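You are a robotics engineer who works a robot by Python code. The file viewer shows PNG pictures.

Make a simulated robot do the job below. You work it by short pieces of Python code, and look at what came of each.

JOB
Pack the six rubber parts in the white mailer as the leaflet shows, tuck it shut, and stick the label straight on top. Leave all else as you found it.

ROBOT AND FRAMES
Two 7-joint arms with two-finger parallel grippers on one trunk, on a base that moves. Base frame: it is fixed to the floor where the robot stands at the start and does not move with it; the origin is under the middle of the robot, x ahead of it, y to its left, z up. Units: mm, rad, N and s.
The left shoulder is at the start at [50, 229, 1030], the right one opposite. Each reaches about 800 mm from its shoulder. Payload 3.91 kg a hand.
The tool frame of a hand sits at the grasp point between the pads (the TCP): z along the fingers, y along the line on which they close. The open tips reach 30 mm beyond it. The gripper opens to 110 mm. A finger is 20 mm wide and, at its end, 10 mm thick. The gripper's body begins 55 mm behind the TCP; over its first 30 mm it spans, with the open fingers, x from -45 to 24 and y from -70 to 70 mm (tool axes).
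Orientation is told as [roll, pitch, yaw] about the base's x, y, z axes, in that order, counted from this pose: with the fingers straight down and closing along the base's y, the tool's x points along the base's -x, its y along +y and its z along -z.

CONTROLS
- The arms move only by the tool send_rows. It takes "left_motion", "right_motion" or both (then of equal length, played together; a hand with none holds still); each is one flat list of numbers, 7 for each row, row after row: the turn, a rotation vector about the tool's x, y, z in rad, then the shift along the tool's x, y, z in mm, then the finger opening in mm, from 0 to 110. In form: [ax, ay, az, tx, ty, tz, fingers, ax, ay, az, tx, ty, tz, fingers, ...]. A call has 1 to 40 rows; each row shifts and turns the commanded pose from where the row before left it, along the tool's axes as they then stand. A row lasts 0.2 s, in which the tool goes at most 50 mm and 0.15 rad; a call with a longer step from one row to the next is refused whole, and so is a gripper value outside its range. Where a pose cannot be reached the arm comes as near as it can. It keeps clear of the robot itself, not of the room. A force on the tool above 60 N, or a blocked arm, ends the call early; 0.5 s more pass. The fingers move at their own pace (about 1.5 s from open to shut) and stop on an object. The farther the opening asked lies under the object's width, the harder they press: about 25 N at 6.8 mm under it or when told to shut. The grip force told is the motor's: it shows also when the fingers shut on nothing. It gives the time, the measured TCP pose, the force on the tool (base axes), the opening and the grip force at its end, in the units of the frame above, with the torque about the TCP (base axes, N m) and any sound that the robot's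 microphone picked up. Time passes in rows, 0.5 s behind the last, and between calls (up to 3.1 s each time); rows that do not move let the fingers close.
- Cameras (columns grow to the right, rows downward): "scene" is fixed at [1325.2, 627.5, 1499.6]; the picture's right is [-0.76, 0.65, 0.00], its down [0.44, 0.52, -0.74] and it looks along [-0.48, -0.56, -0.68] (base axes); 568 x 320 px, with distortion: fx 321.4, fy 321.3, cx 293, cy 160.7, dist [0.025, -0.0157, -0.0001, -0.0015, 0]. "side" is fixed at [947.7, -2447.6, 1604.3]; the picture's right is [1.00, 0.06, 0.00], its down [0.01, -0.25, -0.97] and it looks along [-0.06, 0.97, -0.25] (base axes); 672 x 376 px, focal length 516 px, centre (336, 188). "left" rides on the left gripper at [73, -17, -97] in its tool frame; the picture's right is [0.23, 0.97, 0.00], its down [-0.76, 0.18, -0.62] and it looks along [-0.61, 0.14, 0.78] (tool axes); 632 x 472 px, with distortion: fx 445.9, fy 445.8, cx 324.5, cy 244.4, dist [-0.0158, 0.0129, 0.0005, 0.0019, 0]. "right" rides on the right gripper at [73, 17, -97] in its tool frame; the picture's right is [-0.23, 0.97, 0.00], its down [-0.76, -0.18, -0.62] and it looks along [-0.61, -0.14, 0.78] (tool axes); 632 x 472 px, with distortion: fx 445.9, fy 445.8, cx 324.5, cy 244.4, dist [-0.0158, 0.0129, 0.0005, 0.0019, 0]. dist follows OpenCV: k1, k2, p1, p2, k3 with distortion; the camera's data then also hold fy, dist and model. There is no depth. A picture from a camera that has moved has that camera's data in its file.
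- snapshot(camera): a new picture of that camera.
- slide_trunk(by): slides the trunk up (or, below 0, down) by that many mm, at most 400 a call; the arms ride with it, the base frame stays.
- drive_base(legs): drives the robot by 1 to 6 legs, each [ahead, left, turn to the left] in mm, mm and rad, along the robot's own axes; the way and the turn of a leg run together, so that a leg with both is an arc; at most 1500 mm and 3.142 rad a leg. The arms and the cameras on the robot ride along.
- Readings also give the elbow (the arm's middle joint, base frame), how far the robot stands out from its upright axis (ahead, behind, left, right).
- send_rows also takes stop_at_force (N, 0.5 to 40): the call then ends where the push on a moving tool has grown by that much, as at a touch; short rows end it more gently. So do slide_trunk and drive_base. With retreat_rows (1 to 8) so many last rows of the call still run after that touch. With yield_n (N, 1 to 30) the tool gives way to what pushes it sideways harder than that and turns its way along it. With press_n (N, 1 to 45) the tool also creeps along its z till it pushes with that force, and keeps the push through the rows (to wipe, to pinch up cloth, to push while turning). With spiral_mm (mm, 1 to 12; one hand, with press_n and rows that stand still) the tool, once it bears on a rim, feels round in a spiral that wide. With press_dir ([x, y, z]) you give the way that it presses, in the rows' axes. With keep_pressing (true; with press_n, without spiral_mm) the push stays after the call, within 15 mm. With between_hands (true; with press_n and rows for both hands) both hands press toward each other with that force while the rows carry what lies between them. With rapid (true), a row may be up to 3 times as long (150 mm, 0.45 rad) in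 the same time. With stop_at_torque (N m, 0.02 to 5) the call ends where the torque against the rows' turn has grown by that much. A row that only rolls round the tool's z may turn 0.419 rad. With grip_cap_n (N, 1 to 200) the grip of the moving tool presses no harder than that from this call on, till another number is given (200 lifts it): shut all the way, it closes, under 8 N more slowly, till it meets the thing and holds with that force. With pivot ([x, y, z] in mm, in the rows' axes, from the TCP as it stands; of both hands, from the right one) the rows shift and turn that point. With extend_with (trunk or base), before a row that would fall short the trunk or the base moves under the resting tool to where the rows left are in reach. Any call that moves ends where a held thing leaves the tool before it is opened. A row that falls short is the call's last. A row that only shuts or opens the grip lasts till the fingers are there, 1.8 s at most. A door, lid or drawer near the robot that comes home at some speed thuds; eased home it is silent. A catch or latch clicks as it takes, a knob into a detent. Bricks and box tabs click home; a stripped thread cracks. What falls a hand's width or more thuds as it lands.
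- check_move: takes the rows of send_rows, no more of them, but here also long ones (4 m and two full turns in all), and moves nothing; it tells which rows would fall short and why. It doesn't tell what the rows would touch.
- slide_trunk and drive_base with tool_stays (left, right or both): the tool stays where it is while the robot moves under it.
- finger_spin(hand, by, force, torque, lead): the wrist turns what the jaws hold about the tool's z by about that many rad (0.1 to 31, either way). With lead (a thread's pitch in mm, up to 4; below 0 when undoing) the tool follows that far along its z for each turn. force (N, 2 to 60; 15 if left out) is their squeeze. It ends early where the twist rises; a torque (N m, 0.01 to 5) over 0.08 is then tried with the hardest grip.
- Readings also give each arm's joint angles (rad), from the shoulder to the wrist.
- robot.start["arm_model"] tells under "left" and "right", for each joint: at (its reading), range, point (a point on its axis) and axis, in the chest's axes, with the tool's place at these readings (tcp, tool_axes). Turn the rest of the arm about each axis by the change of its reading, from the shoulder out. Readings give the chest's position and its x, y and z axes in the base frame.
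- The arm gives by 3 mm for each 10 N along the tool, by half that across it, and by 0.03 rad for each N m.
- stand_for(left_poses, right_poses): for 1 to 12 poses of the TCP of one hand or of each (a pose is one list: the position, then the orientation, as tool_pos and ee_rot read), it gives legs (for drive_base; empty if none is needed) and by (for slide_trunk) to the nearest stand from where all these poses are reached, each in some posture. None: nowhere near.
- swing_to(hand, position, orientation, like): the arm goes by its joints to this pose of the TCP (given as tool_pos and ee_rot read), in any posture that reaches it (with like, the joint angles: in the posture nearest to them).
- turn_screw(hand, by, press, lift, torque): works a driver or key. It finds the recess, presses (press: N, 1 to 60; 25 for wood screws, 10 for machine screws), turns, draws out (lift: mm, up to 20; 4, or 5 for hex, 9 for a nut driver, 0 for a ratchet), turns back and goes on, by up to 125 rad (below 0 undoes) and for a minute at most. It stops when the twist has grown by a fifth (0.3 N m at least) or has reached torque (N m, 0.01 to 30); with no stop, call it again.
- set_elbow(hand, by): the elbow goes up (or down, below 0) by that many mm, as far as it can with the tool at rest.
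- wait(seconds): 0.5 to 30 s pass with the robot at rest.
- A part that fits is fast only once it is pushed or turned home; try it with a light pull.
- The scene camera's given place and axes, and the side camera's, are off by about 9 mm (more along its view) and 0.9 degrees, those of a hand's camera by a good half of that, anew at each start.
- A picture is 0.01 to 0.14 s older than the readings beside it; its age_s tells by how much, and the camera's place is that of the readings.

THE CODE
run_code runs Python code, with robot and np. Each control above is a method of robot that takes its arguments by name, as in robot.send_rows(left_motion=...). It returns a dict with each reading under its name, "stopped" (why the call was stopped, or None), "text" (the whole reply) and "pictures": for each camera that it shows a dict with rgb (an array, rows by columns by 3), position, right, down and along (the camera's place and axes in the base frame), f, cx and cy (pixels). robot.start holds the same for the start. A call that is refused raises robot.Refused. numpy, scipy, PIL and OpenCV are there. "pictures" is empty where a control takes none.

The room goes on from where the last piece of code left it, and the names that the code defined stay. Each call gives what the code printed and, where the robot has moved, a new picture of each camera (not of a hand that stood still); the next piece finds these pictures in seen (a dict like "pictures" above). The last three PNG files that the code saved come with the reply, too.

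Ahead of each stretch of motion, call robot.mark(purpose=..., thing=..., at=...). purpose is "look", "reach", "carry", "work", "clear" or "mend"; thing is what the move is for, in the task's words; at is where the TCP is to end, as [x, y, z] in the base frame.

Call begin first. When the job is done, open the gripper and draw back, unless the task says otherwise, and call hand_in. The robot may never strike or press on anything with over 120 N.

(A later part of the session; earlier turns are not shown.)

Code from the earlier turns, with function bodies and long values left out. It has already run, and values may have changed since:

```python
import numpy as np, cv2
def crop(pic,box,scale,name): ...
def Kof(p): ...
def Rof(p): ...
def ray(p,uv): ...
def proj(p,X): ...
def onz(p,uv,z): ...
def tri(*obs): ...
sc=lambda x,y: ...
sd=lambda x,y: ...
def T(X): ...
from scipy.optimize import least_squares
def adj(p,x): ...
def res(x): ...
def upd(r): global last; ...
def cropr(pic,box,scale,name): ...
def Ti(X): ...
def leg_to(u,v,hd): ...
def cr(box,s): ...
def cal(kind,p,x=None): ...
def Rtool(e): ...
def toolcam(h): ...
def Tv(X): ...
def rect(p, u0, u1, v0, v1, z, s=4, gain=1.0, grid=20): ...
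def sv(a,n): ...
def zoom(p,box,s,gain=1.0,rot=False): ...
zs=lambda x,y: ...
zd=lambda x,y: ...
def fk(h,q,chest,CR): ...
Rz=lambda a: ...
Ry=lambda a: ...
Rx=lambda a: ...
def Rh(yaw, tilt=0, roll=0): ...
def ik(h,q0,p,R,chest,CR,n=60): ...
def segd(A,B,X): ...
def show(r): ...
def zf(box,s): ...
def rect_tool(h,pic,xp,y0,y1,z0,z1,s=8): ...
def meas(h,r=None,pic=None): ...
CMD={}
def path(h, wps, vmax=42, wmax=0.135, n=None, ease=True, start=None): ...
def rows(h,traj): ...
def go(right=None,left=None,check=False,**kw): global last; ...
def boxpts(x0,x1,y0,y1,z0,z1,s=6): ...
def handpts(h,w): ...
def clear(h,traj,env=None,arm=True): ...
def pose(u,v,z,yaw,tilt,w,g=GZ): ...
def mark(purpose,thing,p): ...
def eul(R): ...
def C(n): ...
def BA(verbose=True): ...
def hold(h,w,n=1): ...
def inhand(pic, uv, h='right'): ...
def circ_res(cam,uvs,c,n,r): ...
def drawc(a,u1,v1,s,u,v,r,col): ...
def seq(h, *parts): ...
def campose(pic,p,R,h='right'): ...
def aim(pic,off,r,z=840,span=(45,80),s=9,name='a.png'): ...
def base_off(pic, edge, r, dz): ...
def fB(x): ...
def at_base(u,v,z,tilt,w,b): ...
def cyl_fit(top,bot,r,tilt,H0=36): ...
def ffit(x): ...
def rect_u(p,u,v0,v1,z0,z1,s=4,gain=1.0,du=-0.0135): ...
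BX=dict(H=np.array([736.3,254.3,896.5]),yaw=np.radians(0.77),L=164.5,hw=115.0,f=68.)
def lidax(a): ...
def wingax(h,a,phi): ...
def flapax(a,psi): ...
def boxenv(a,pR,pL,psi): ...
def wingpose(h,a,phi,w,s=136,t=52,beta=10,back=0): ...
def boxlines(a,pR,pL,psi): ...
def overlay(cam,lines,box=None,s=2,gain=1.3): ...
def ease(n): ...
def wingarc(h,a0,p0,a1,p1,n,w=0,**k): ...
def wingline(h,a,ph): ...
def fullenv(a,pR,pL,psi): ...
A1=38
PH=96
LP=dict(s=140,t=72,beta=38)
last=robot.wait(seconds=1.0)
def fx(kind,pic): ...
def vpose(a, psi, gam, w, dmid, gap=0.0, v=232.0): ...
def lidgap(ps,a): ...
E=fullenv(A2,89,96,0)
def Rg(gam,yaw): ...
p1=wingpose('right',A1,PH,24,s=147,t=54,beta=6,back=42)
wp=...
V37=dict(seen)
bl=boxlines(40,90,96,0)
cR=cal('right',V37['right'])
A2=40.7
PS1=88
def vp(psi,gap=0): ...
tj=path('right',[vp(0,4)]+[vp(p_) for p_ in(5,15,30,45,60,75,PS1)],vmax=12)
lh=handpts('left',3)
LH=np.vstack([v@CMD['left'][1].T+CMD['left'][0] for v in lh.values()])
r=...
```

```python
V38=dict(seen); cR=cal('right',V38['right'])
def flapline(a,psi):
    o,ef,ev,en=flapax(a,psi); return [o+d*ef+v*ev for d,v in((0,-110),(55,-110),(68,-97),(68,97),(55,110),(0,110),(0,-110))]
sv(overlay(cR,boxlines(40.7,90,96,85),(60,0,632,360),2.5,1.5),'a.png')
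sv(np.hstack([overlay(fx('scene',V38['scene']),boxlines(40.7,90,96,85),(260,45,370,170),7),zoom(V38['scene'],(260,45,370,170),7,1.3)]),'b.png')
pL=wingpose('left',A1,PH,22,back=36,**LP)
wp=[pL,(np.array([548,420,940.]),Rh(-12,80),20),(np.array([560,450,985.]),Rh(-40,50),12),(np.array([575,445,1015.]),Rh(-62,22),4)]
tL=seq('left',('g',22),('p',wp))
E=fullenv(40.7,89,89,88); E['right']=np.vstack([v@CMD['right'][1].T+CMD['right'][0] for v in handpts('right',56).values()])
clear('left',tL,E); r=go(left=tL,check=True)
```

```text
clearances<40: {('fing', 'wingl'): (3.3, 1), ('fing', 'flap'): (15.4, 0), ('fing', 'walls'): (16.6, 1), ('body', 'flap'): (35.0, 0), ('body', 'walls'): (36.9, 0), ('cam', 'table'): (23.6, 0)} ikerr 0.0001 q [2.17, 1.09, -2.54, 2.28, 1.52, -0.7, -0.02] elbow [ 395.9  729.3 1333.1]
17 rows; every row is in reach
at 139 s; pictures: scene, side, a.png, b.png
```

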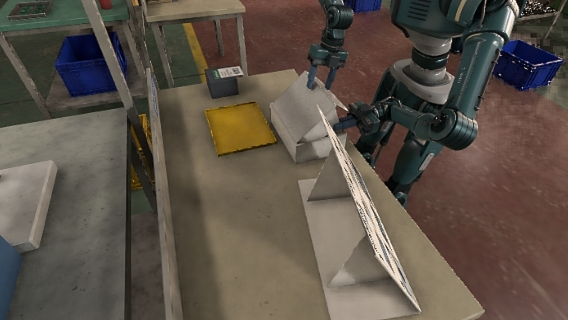

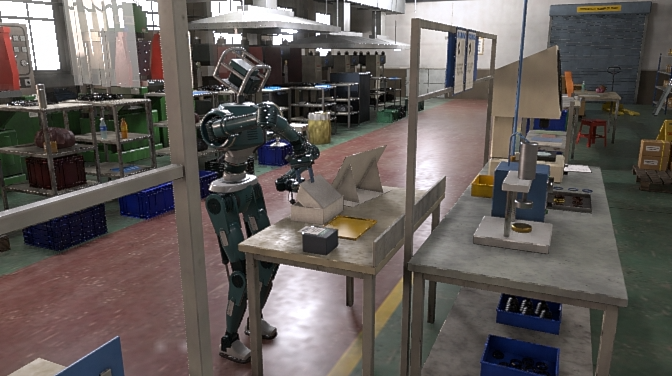

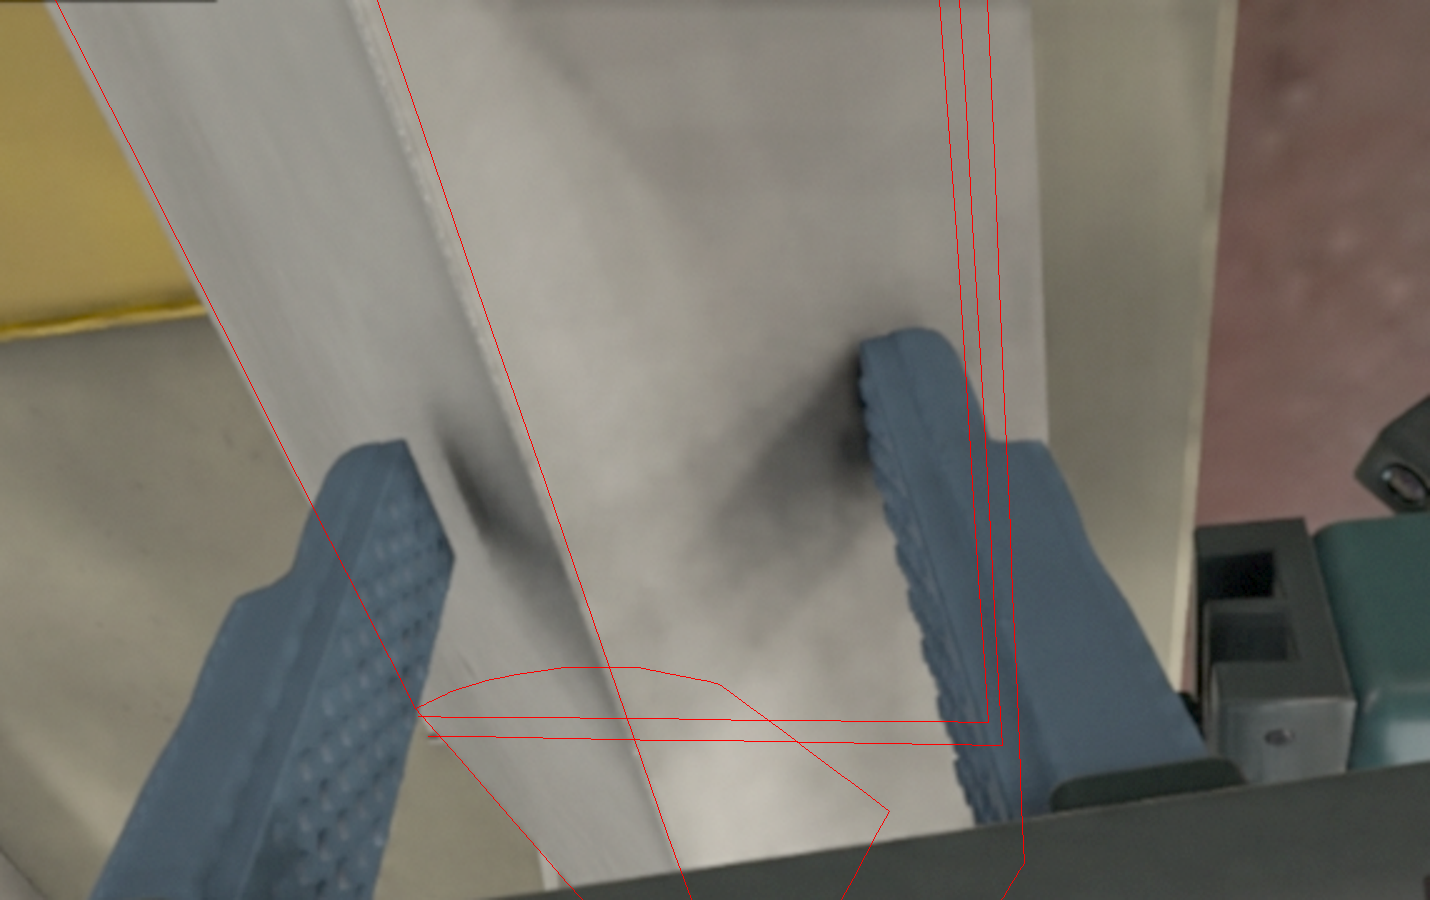

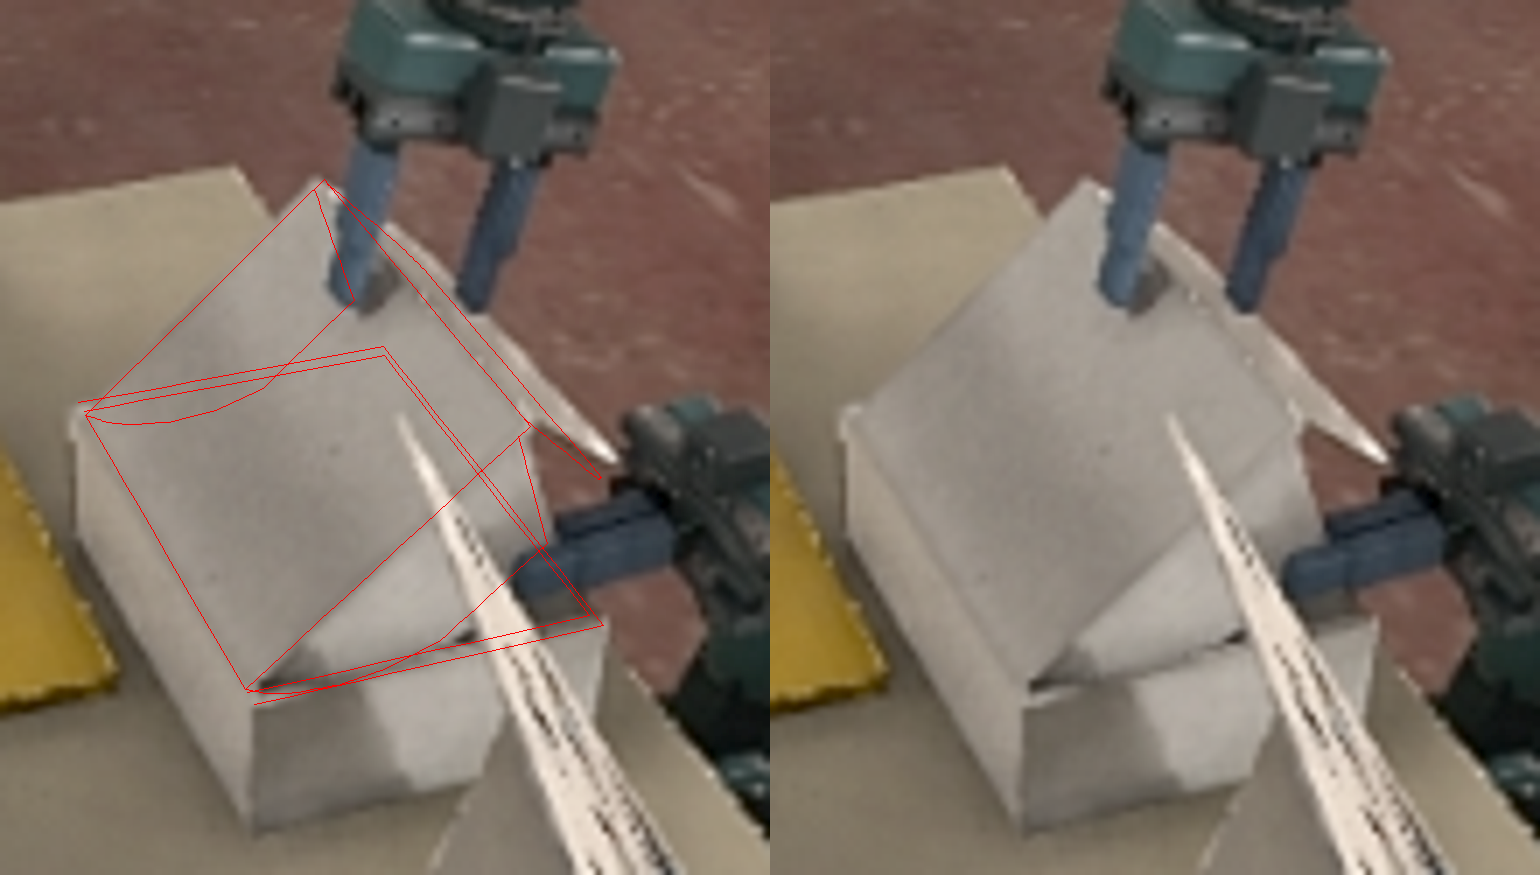

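```python
pV=vpose(A2,99,14,51,43); print(lidgap(pV,A2))
tR=path('right',[pV],vmax=6)
mark('work','mailer tuck flap, fold',tR[-1][0]); r=go(right=tR)
if not r['stopped']:
    mark('clear','mailer left side flap',tL[-1][0]); r=go(left=tL,grip_cap_n=200)
```

```text
[(130.1, 1.2), (124.4, 9.3)]
right 3 rows; error [-4.3 -1.5  3.6] mrad [-0.1  5.3  4.6]
t 140.3 stopped: None
left pos [582.7 360.9 927.7] z [0.997, 0.075, -0.007] y [-0.075, 0.994, -0.076] F [ 2.2 -0.7  0.2] w 2.6 gf 16.2 elbow [ 429.6  618.4 1050.9] q [0.707, 0.597, -1.96, 1.963, -0.991, -1.791, 2.019]
right pos [ 605.2  229.2 1009.8] z [0.237, 0.003, -0.972] y [-0.971, -0.014, -0.237] F [-4.3  0.2  4.7] w 52.6 gf 3.2 elbow [ 567.6  -38.  1328.2] q [1.834, 0.197, -2.042, 1.944, 1.412, -1.129, 0.202]
base [214.6 231.3] -0.364 chest [ 215.5  228.5 1259.8]
  > right joints allow a turn about the tool's z of: [3.316, -3.142]
left 17 rows; error [-0.8  1.2  0.3] mrad [ 1.3 -2.5  1.2]
t 145.0 stopped: None
left pos [ 574.2  446.2 1015.3] z [0.179, -0.329, -0.927] y [0.882, 0.471, 0.003] F [ 0.1 -0.2  0.1] w 4.8 gf 0.1 elbow [ 378.9  749.1 1277.8] q [1.805, 1.23, -2.096, 2.283, 1.445, -0.908, -0.049]
right pos [ 605.6  229.2 1009.3] z [0.239, 0.004, -0.971] y [-0.971, -0.014, -0.239] F [-3.5 -0.5  3.4] w 52.6 gf 2.4 elbow [ 567.6  -38.  1328.2] q [1.831, 0.197, -2.046, 1.943, 1.408, -1.126, 0.204]
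base [214.6 231.3] -0.364 chest [ 214.7  228.7 1261.3]
  > left joints allow a turn about the tool's z of: [2.967, -2.967]
at 145 s; pictures: scene, right, left, side
```

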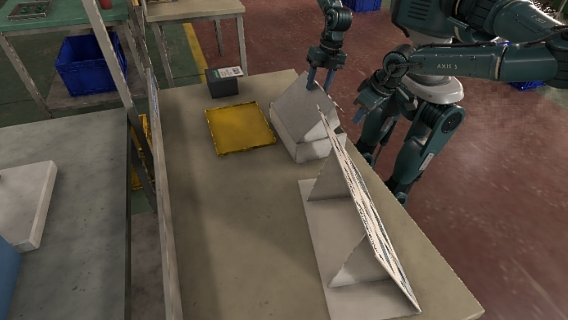

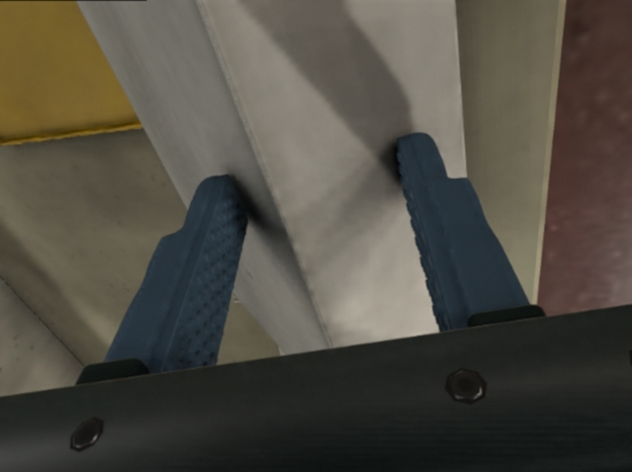

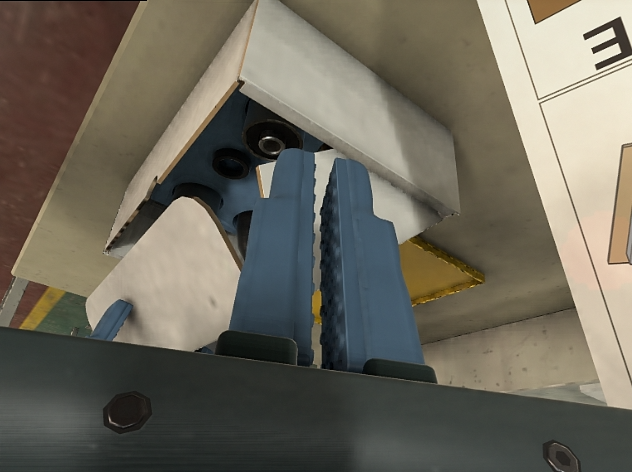

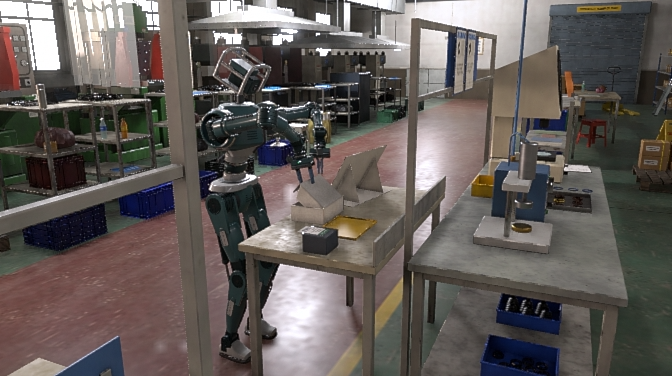

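```python
V39=dict(seen); cR=cal('right',V39['right']); cL=cal('left',V39['left'])
sv(overlay(cL,boxlines(40.7,89,89,88),(70,0,490,350),3.3,1.3),'a.png')
sv(overlay(cR,boxlines(40.7,89,89,88),(60,0,632,360),2.5,1.5),'b.png')
```

```text
at 145 s; pictures: a.png, b.png
```

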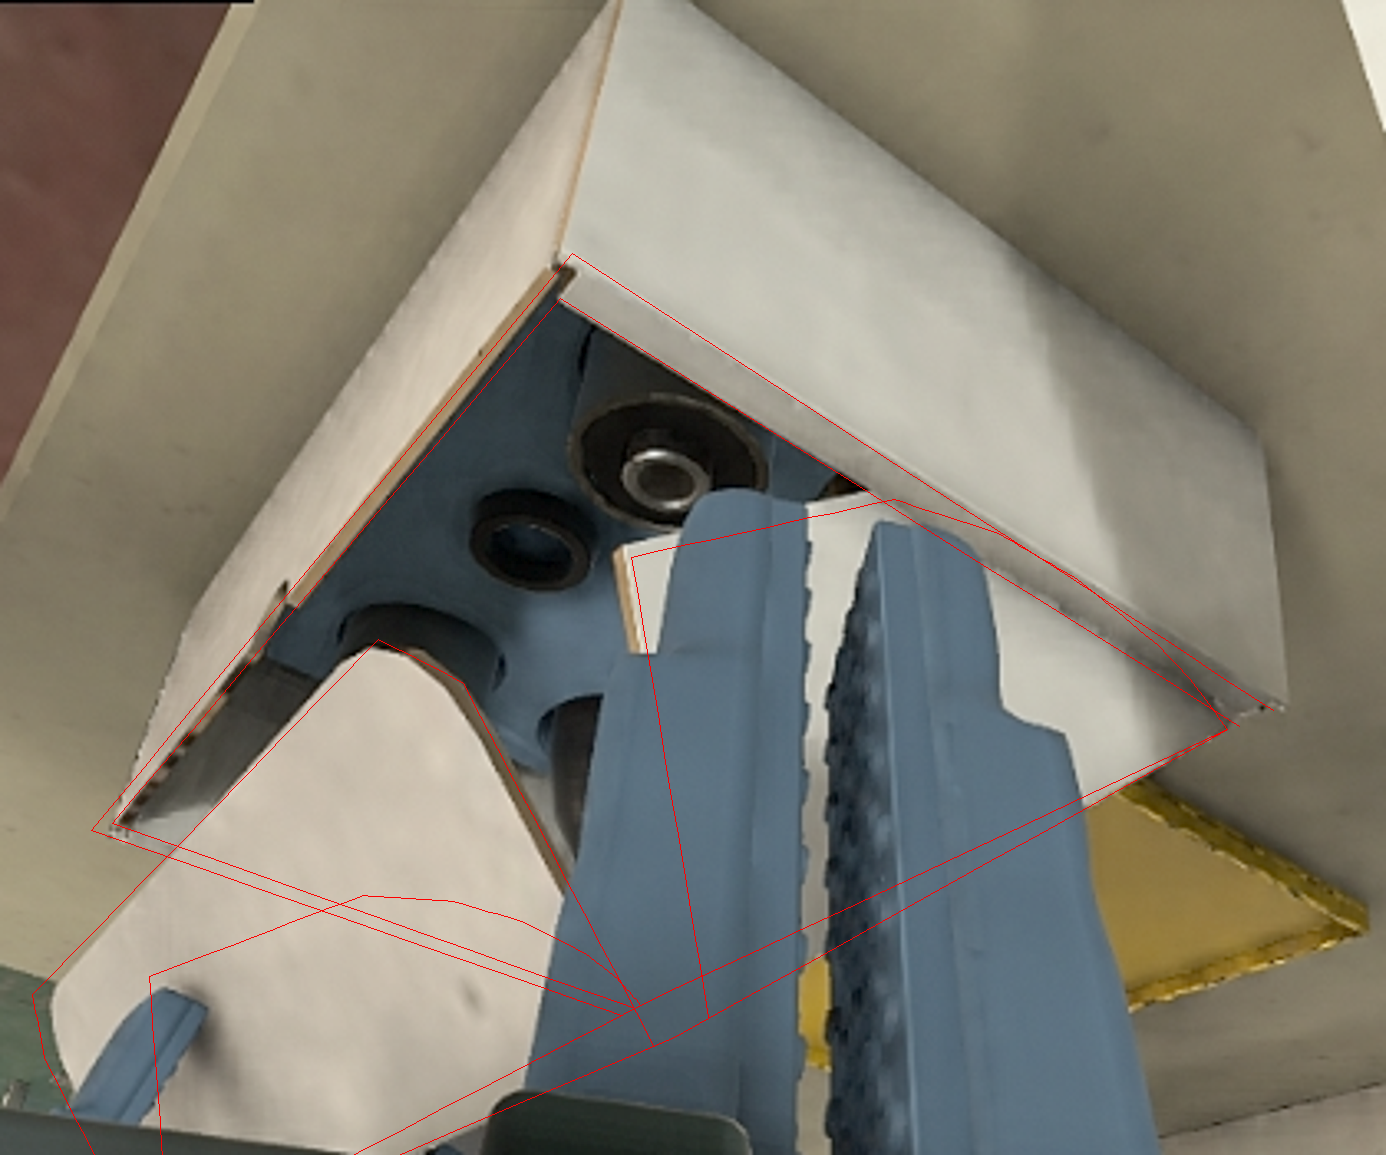

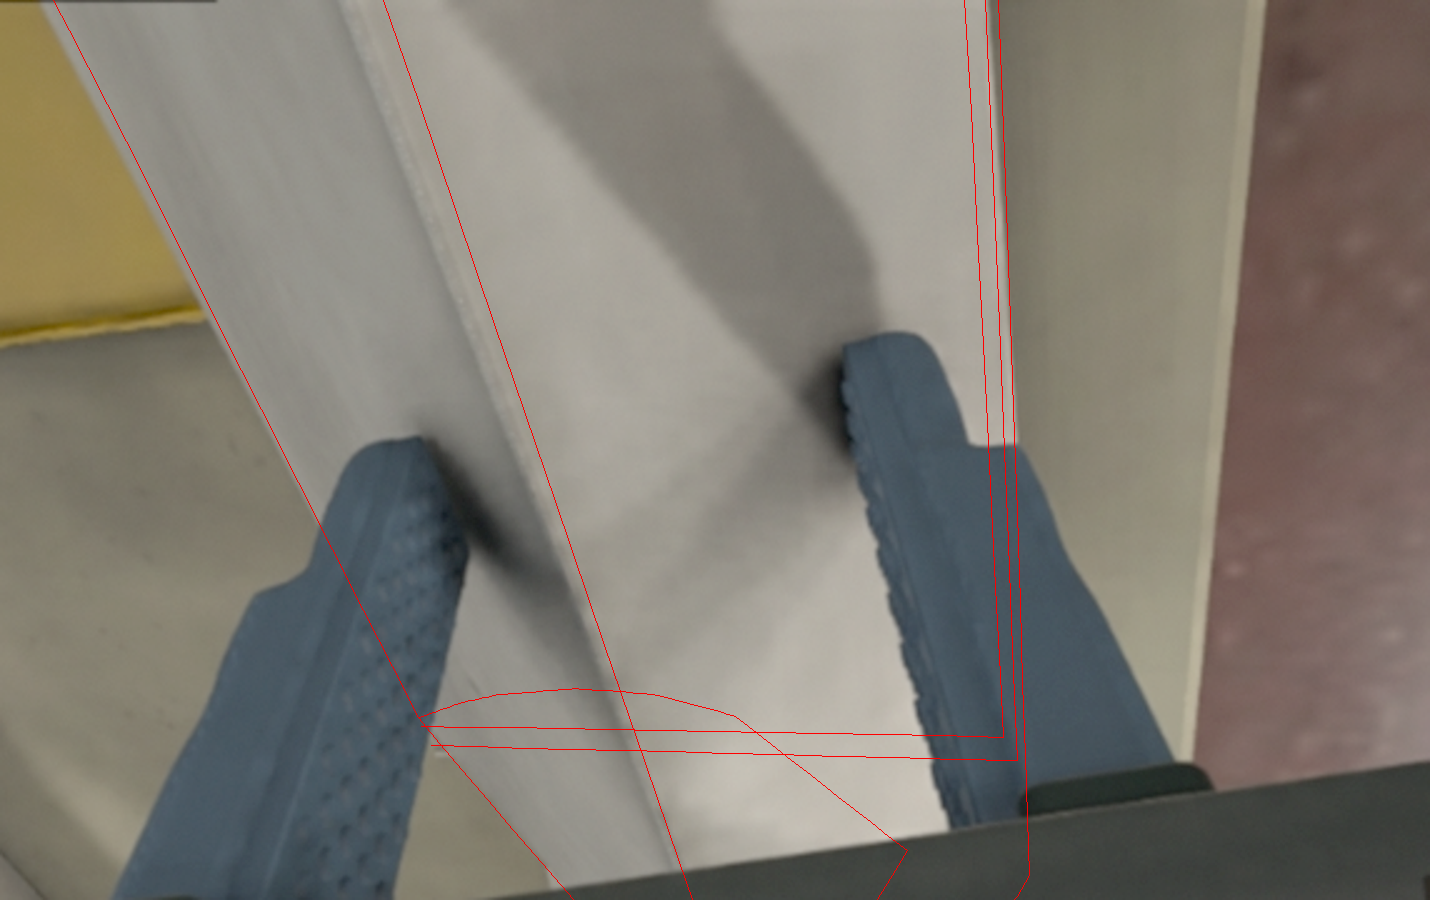

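```python
p,R=meas('right',last,V39['right']); w0=last['right_gripper_width']
PA=p+R@[0,-w0/2,30]; PB=p+R@[0,w0/2,30]; print('A',PA,'B',PB)
BX['H']=np.array([739.3,254.3,896.5]); BX['yaw']=np.radians(1.0)
for a_,ps_ in((40.7,88),(41.5,88),(41.5,90)):
    es,ev,et=lidax(a_); o,ef,ev,en=flapax(a_,ps_); print(a_,ps_,'A s,gap',round((PA-BX['H'])@es,1),round(-(PA-BX['H'])@et-1.3,1),'B d,gap',round((PB-o)@ef,1),round(-(PB-o)@en-1.3,1))
def vgrip(a,psi,dA=31,dB=38.5,v=229.2):
    es,ev,et=lidax(a); o,ef,ev,en=flapax(a,psi); o=o+(v-BX['H'][1])*ev
    A=o-dA*es-1.3*et; B=o+dB*ef-1.3*en; w=np.linalg.norm(B-A); y=(B-A)/w; x=-ev; z=np.cross(x,y)
    return ((A+B)/2-30*z,np.array([x,y,z]).T,w)
for a_,ps_ in((41.3,89),(35,105),(29,112),(19.5,112)):
    q=vgrip(a_,ps_); o,ef,ev,en=flapax(a_,ps_); print(a_,ps_,q[0],np.round(q[1][:,2],2),round(q[2],1),'flap tip',o+68*ef)
```

```text
A [638.2 231.  986.5] B [587.2 230.3 973.9]
40.7 88 A s,gap 135.6 0.7 B d,gap 40.8 -1.1
41.5 88 A s,gap 135.6 -1.2 B d,gap 43.1 -1.8
41.5 90 A s,gap 135.6 -1.2 B d,gap 43.1 -0.3
41.3 89 [ 610.1  226.9 1011.2] [ 0.2  0.  -1. ] 51.7 flap tip [570.  251.3 954.8]
35 105 [598.1 226.7 991.8] [ 0.4  0.  -0.9] 44.8 flap tip [581.3 251.5 927. ]
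29 112 [589.3 226.6 974.7] [ 0.6  0.  -0.8] 41.5 flap tip [587.2 251.6 908.8]
19.5 112 [578.5 226.4 948.8] [ 0.7  0.  -0.7] 41.5 flap tip [587.2 251.6 883.5]
at 145 s; pictures: none, as the robot has not moved
```

```python
OFF=np.array([4.2,1.5,-2.6])
def vcmd(a,psi):
    p,R,w=vgrip(a,psi,29,41,v=230.6); return (p+OFF,R,w-1.8)
print(CMD['right'][0],vcmd(41.1,89.5)[0],CMD['right'][2],vcmd(41.1,89.5)[2])
tj=path('right',[vcmd(38.5,98),vcmd(34,107),vcmd(28.5,112)],vmax=8,wmax=0.08)
r=go(right=tj,check=True)
if 'fall short' not in r['text']:
    mark('work','mailer tuck flap, bring to the front wall',tj[-1][0]); r=go(right=tj,stop_at_force=12)
    pl=robot.snapshot(camera='left')['pictures']['left']; pr=robot.snapshot(camera='right')['pictures']['right']; V40=dict(left=pl,right=pr)
    sv(overlay(cal('left',pl),boxlines(28.5,89,89,112),(70,0,490,350),3.3,1.3),'a.png'); sv(overlay(cal('right',pr),boxlines(28.5,89,89,112),(60,0,632,360),2.5,1.5),'b.png')
```

```text
[ 609.5  230.8 1006.2] [ 610.5  229.8 1007.3] 51.0 50.43117149483453
9 rows; every row is in reach
right 9 rows; error [-1.2 -0.3  7.4] mrad [-0.7 38.3  3.7]
t 147.6 stopped: stopped in row 9 (right hand): the held thing left the tool; the commanded pose is now the measured one
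left pos [ 574.3  446.2 1015.2] z [0.179, -0.329, -0.927] y [0.882, 0.471, 0.003] F [ 0.  -0.9  0.3] w 4.8 gf 0.1 elbow [ 380.   746.6 1282.6] q [1.798, 1.229, -2.1, 2.281, 1.436, -0.899, -0.045]
right pos [588.6 229.1 975.8] z [0.627, 0.013, -0.779] y [-0.779, -0.017, -0.627] F [-2.8 -1.7  1.7] w 43.0 gf 3.9 elbow [ 573.8   13.9 1308.1] q [1.756, 0.024, -2.225, 2.124, 0.784, -1.347, 0.782]
base [214.6 231.2] -0.364 chest [ 214.8  230.8 1263.6]
  > right joints allow a turn about the tool's z of: [3.665, -1.745]
  > stopped in row 9 (right hand): the held thing left the tool; the commanded pose is now the measured one
at 148 s; pictures: scene, right, side, a.png, b.png
```

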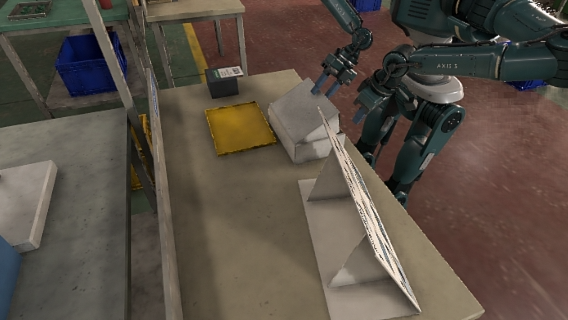

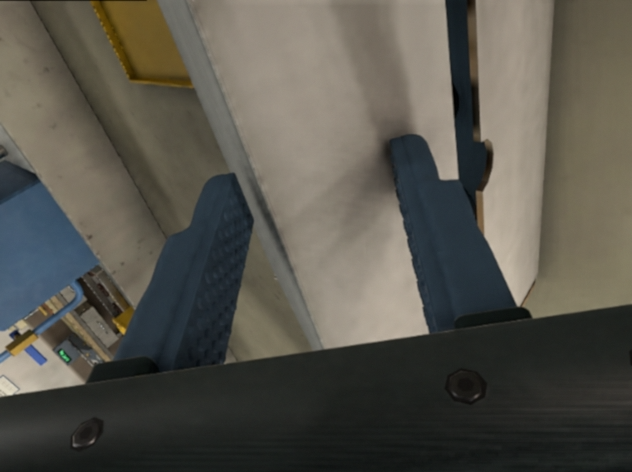

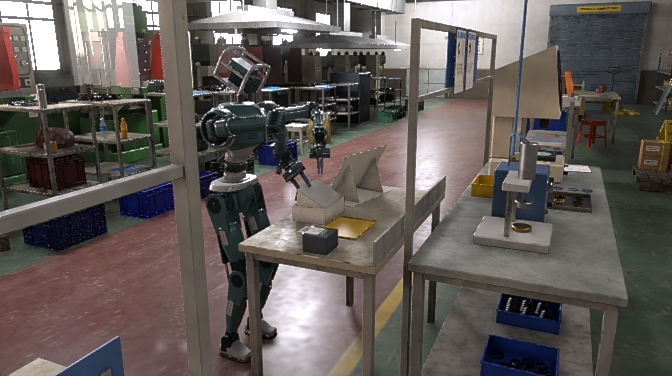

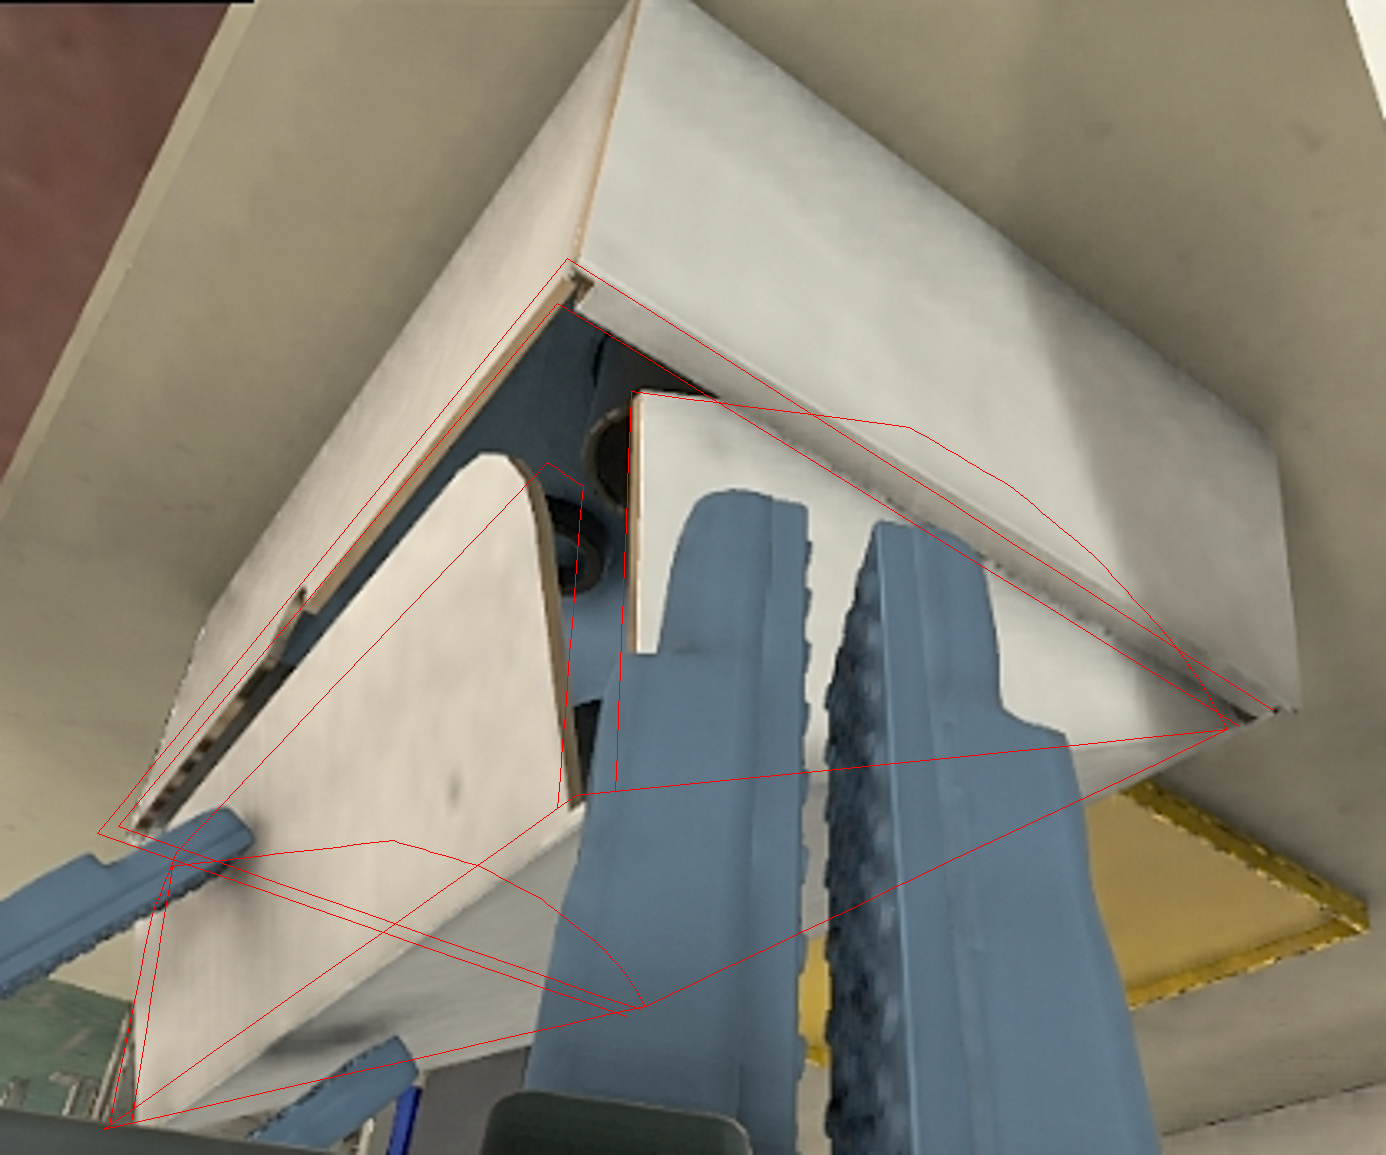

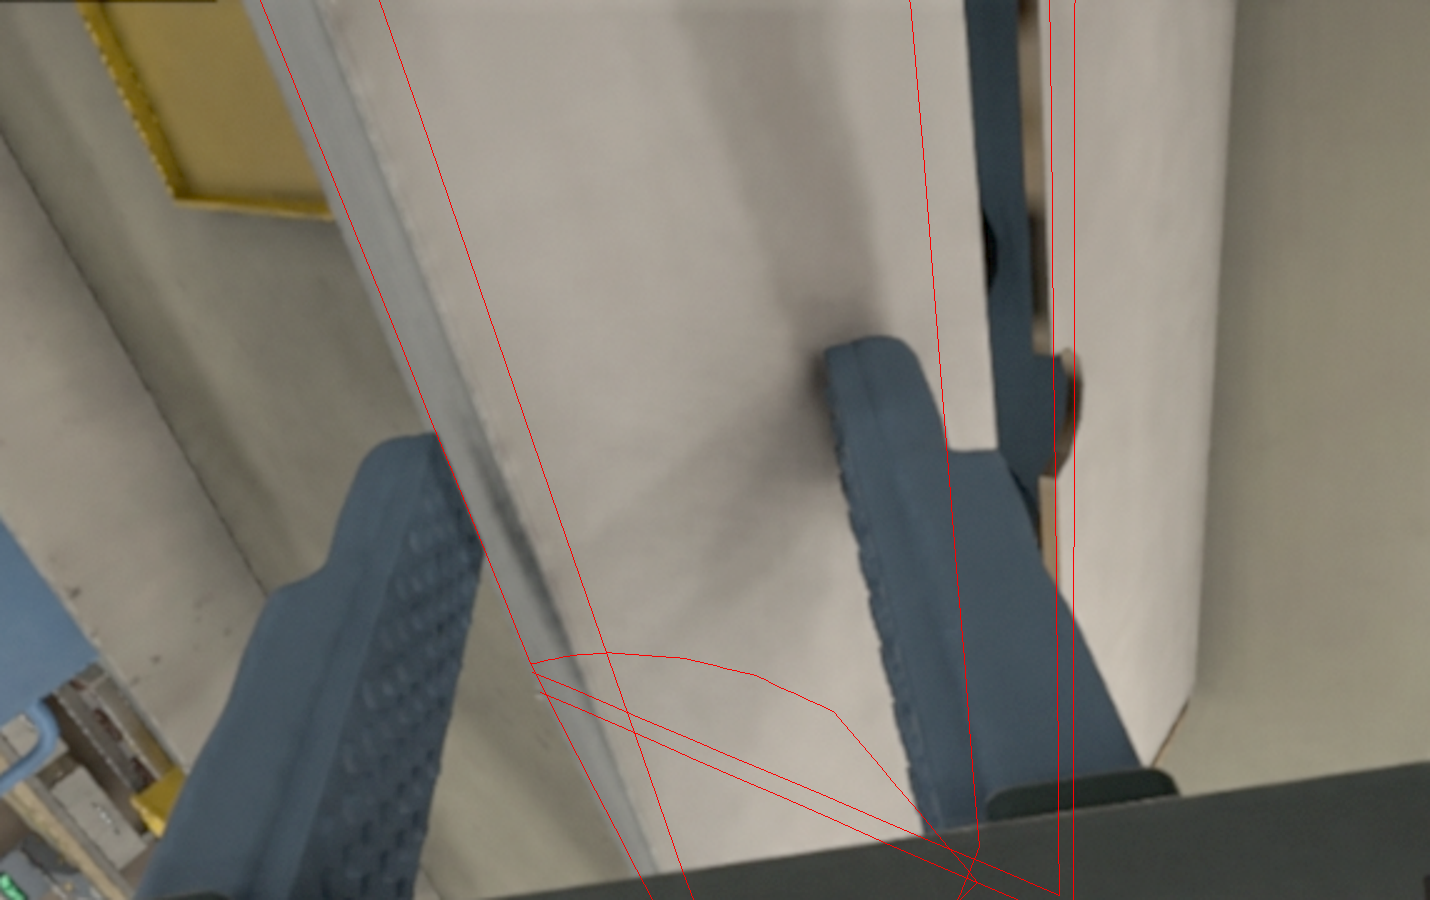

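```python
def linedist(cam,uv,A,B):
    q=proj(cam,Tv(np.linspace(A,B,60))); Xc=(Tv(np.linspace(A,B,60))-cam['position'])@Rof(cam).T; q=q[(Xc[:,2]>15)&(np.hypot(Xc[:,0],Xc[:,1])<1.3*Xc[:,2])]
    i=np.argmin(np.linalg.norm((q[1:]+q[:-1])/2-uv,axis=1)); d=q[i+1]-q[i]; d/=np.linalg.norm(d); e=np.array(uv)-q[i]; return d[0]*e[1]-d[1]*e[0]
def bpt(u,v,z): return BX['H']+Rz(BX['yaw'])@[u,v,z]
DI=165.7
def fitbox(Lobs,Robs,cl,cr_,a0,ps0):
    H0,y0=BX['H'].copy(),BX['yaw']
    def f(x):
        BX['H']=H0+[x[0],x[1],0]; BX['yaw']=y0+x[2]/100; a,ps=x[3],x[4]; o,ef,ev,en=flapax(a,ps); es,_,et=lidax(a); r=[]
        Ls={'win':(bpt(-DI,-118,0.5),bpt(-DI,118,0.5)),'wout':(bpt(-DI-2.7,-126,0.5),bpt(-DI-2.7,126,0.5)),'wbot':(bpt(-DI-2.7,-126,-72.5),bpt(-DI-2.7,126,-72.5)),
            'lin':(bpt(-DI,118,0.5),bpt(0,118,0.5)),'tip':(o+67.5*ef-1.3*en-100*ev,o+67.5*ef-1.3*en+100*ev),'crease':(o-1.0*(et+en)-110*ev,o-1.0*(et+en)+110*ev),
            'side':(o+110*ev-1.3*en,o+110*ev+55*ef-1.3*en),'lidL':(BX['H']+115*ev-1.3*et,o+115*ev-1.3*et)}
        for cam,obs,d in((cl,Lobs,x[5:8]),(cr_,Robs,x[8:11])):
            if cam is None: continue
            c=dict(cam); c['position']=cam['position']+d
            for k,uv in obs: r.append(linedist(c,uv,*Ls[k]))
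        return np.r_[r,x[5:8]/1.2,x[8:11]/0.8,x[1]/3]
    s=least_squares(f,[0,0,0,a0,ps0,0,0,0,0,0,0],diff_step=None); f(s.x)
    o,ef,ev,en=flapax(s.x[3],s.x[4]); tip=Rz(-BX['yaw'])@(o+67.5*ef-1.3*en-BX['H'])
    print('H',BX['H'],'yaw',round(np.degrees(BX['yaw']),2),'a,psi',s.x[3:5],'cams',s.x[5:],'res',s.fun[:-7]); print('tip inside wall by',round(DI+tip[0],1),'height',round(tip[2]-0.5,1),'radius',round(np.hypot(tip[0],tip[2]),1)); return s.x[3:5]
zl=zf((70,0),3.3); zr=zf((60,0),2.5)
Lo=[('wout',zl(566,275)),('wout',zl(303,597)),('win',zl(316,614)),('win',zl(572,296)),('lin',zl(576,310)),('lin',zl(715,397)),('tip',zl(478,457)),('tip',zl(300,648)),('tip',zl(195,780)),('side',zl(568,800)),('side',zl(540,540)),('crease',zl(570,812)),('crease',zl(160,1110))]
Ro=[('crease',zr(325,0)),('crease',zr(657,870)),('tip',zr(965,5)),('tip',zr(997,448)),('win',zr(1018,5)),('win',zr(1032,350)),('wout',zr(1040,5)),('wout',zr(1057,485)),('wbot',zr(1236,5)),('wbot',zr(1197,670))]
an=fitbox(Lo,Ro,cal('left',V40['left']),cal('right',V40['right']),29,102)
p,R=meas('right',last,V40['right']); w0=last['right_gripper_width']; PA=p+R@[0,-w0/2,30]; PB=p+R@[0,w0/2,30]
es,ev,et=lidax(an[0]); o,ef,ev,en=flapax(*an); print('A s,gap',round((PA-BX['H'])@es,1),round(-(PA-BX['H'])@et-1.3,1),'B d,gap',round((PB-o)@ef,1),round(-(PB-o)@en-1.3,1))
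```

```text
H [743.3 256.2 896.5] yaw 1.85 a,psi [ 28.5 100.8] cams [-0.4 -0.2  1.3  0.1 -0.  -0.7] res [ 0.2 -1.4  0.8  0.2  0.   0.8  2.1 -2.1 -0.8  0.3  0.9 -0.7 -0.2  0.1  0.6  0.3 -0.7  0.2  0.2  0.1 -1.   1.4 -1.7]
tip inside wall by -0.6 height 14.0 radius 167.0
A s,gap 139.5 1.9 B d,gap 37.4 -2.8
at 148 s; pictures: none, as the robot has not moved
```

```python
def vg(a,psi,dA,dB,iA,iB,v,dw=0):
    es,ev,et=lidax(a); o,ef,ev,en=flapax(a,psi); o=o+(v-o[1])*ev
    A=o-dA*es+(iA-1.3)*et; B=o+dB*ef+(iB-1.3)*en; w=np.linalg.norm(B-A); y=(B-A)/w; x=-ev; z=np.cross(x,y)
    return ((A+B)/2-30*z,np.array([x,y,z]).T,w+dw)
CMD['right']=[p,R,43.]
q=vg(28.5,100.8,25,37.4,-1.9,2.8,230); print(q[0],p,q[2],np.round(q[1][:,2],3),np.round(R[:,2],3))
tj=path('right',[vg(28.3,105,25,37.4,1.0,3.0,230,-1.5),vg(27.5,114,25,37.4,2.0,3.3,230,-2.5)],vmax=3,wmax=0.03)
print(len(tj),tj[-1][0]-p,tj[-1][2],np.round(tj[-1][1][:,2],3))
mark('work','mailer tuck flap, bring inside the front wall',tj[-1][0]); r=go(right=tj+[tj[-1]])
pl=robot.snapshot(camera='left')['pictures']['left']; pr=robot.snapshot(camera='right')['pictures']['right']; V41=dict(left=pl,right=pr)
sv(overlay(cal('left',pl),boxlines(27.5,89,89,112),(70,0,490,350),3.3,1.3),'a.png'); sv(overlay(cal('right',pr),boxlines(27.5,89,89,112),(60,0,632,360),2.5,1.5),'b.png')
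```

```text
[587.4 229.6 975.7] [587.4 229.3 975.7] 42.9592459621261 [ 0.6  0.  -0.8] [ 0.6  0.  -0.8]
8 [-1.1  0.3 -8.2] 31.109575333860384 [ 0.8  0.  -0.7]
right 9 rows; error [ 0.5 -1.3  0.9] mrad [0.9 3.7 0.9]
t 149.4 stopped: None
left pos [ 574.2  446.  1015.2] z [0.179, -0.329, -0.927] y [0.882, 0.471, 0.003] F [ 0.1  0.1 -0.4] w 4.8 gf 0.2 elbow [ 380.   746.6 1282.6] q [1.798, 1.229, -2.1, 2.281, 1.436, -0.899, -0.045]
right pos [586.8 228.4 968.3] z [0.75, 0.026, -0.661] y [-0.661, -0.021, -0.75] F [-2.4 -1.6  2.6] w 32.1 gf 4.2 elbow [ 574.1   36.3 1288.2] q [1.698, -0.056, -2.304, 2.128, 0.611, -1.506, 0.915]
base [214.6 231.3] -0.364 chest [ 214.7  230.7 1263.6]
  > right joints allow a turn about the tool's z of: [3.665, -1.396]
at 149 s; pictures: scene, right, side, a.png, b.png
```

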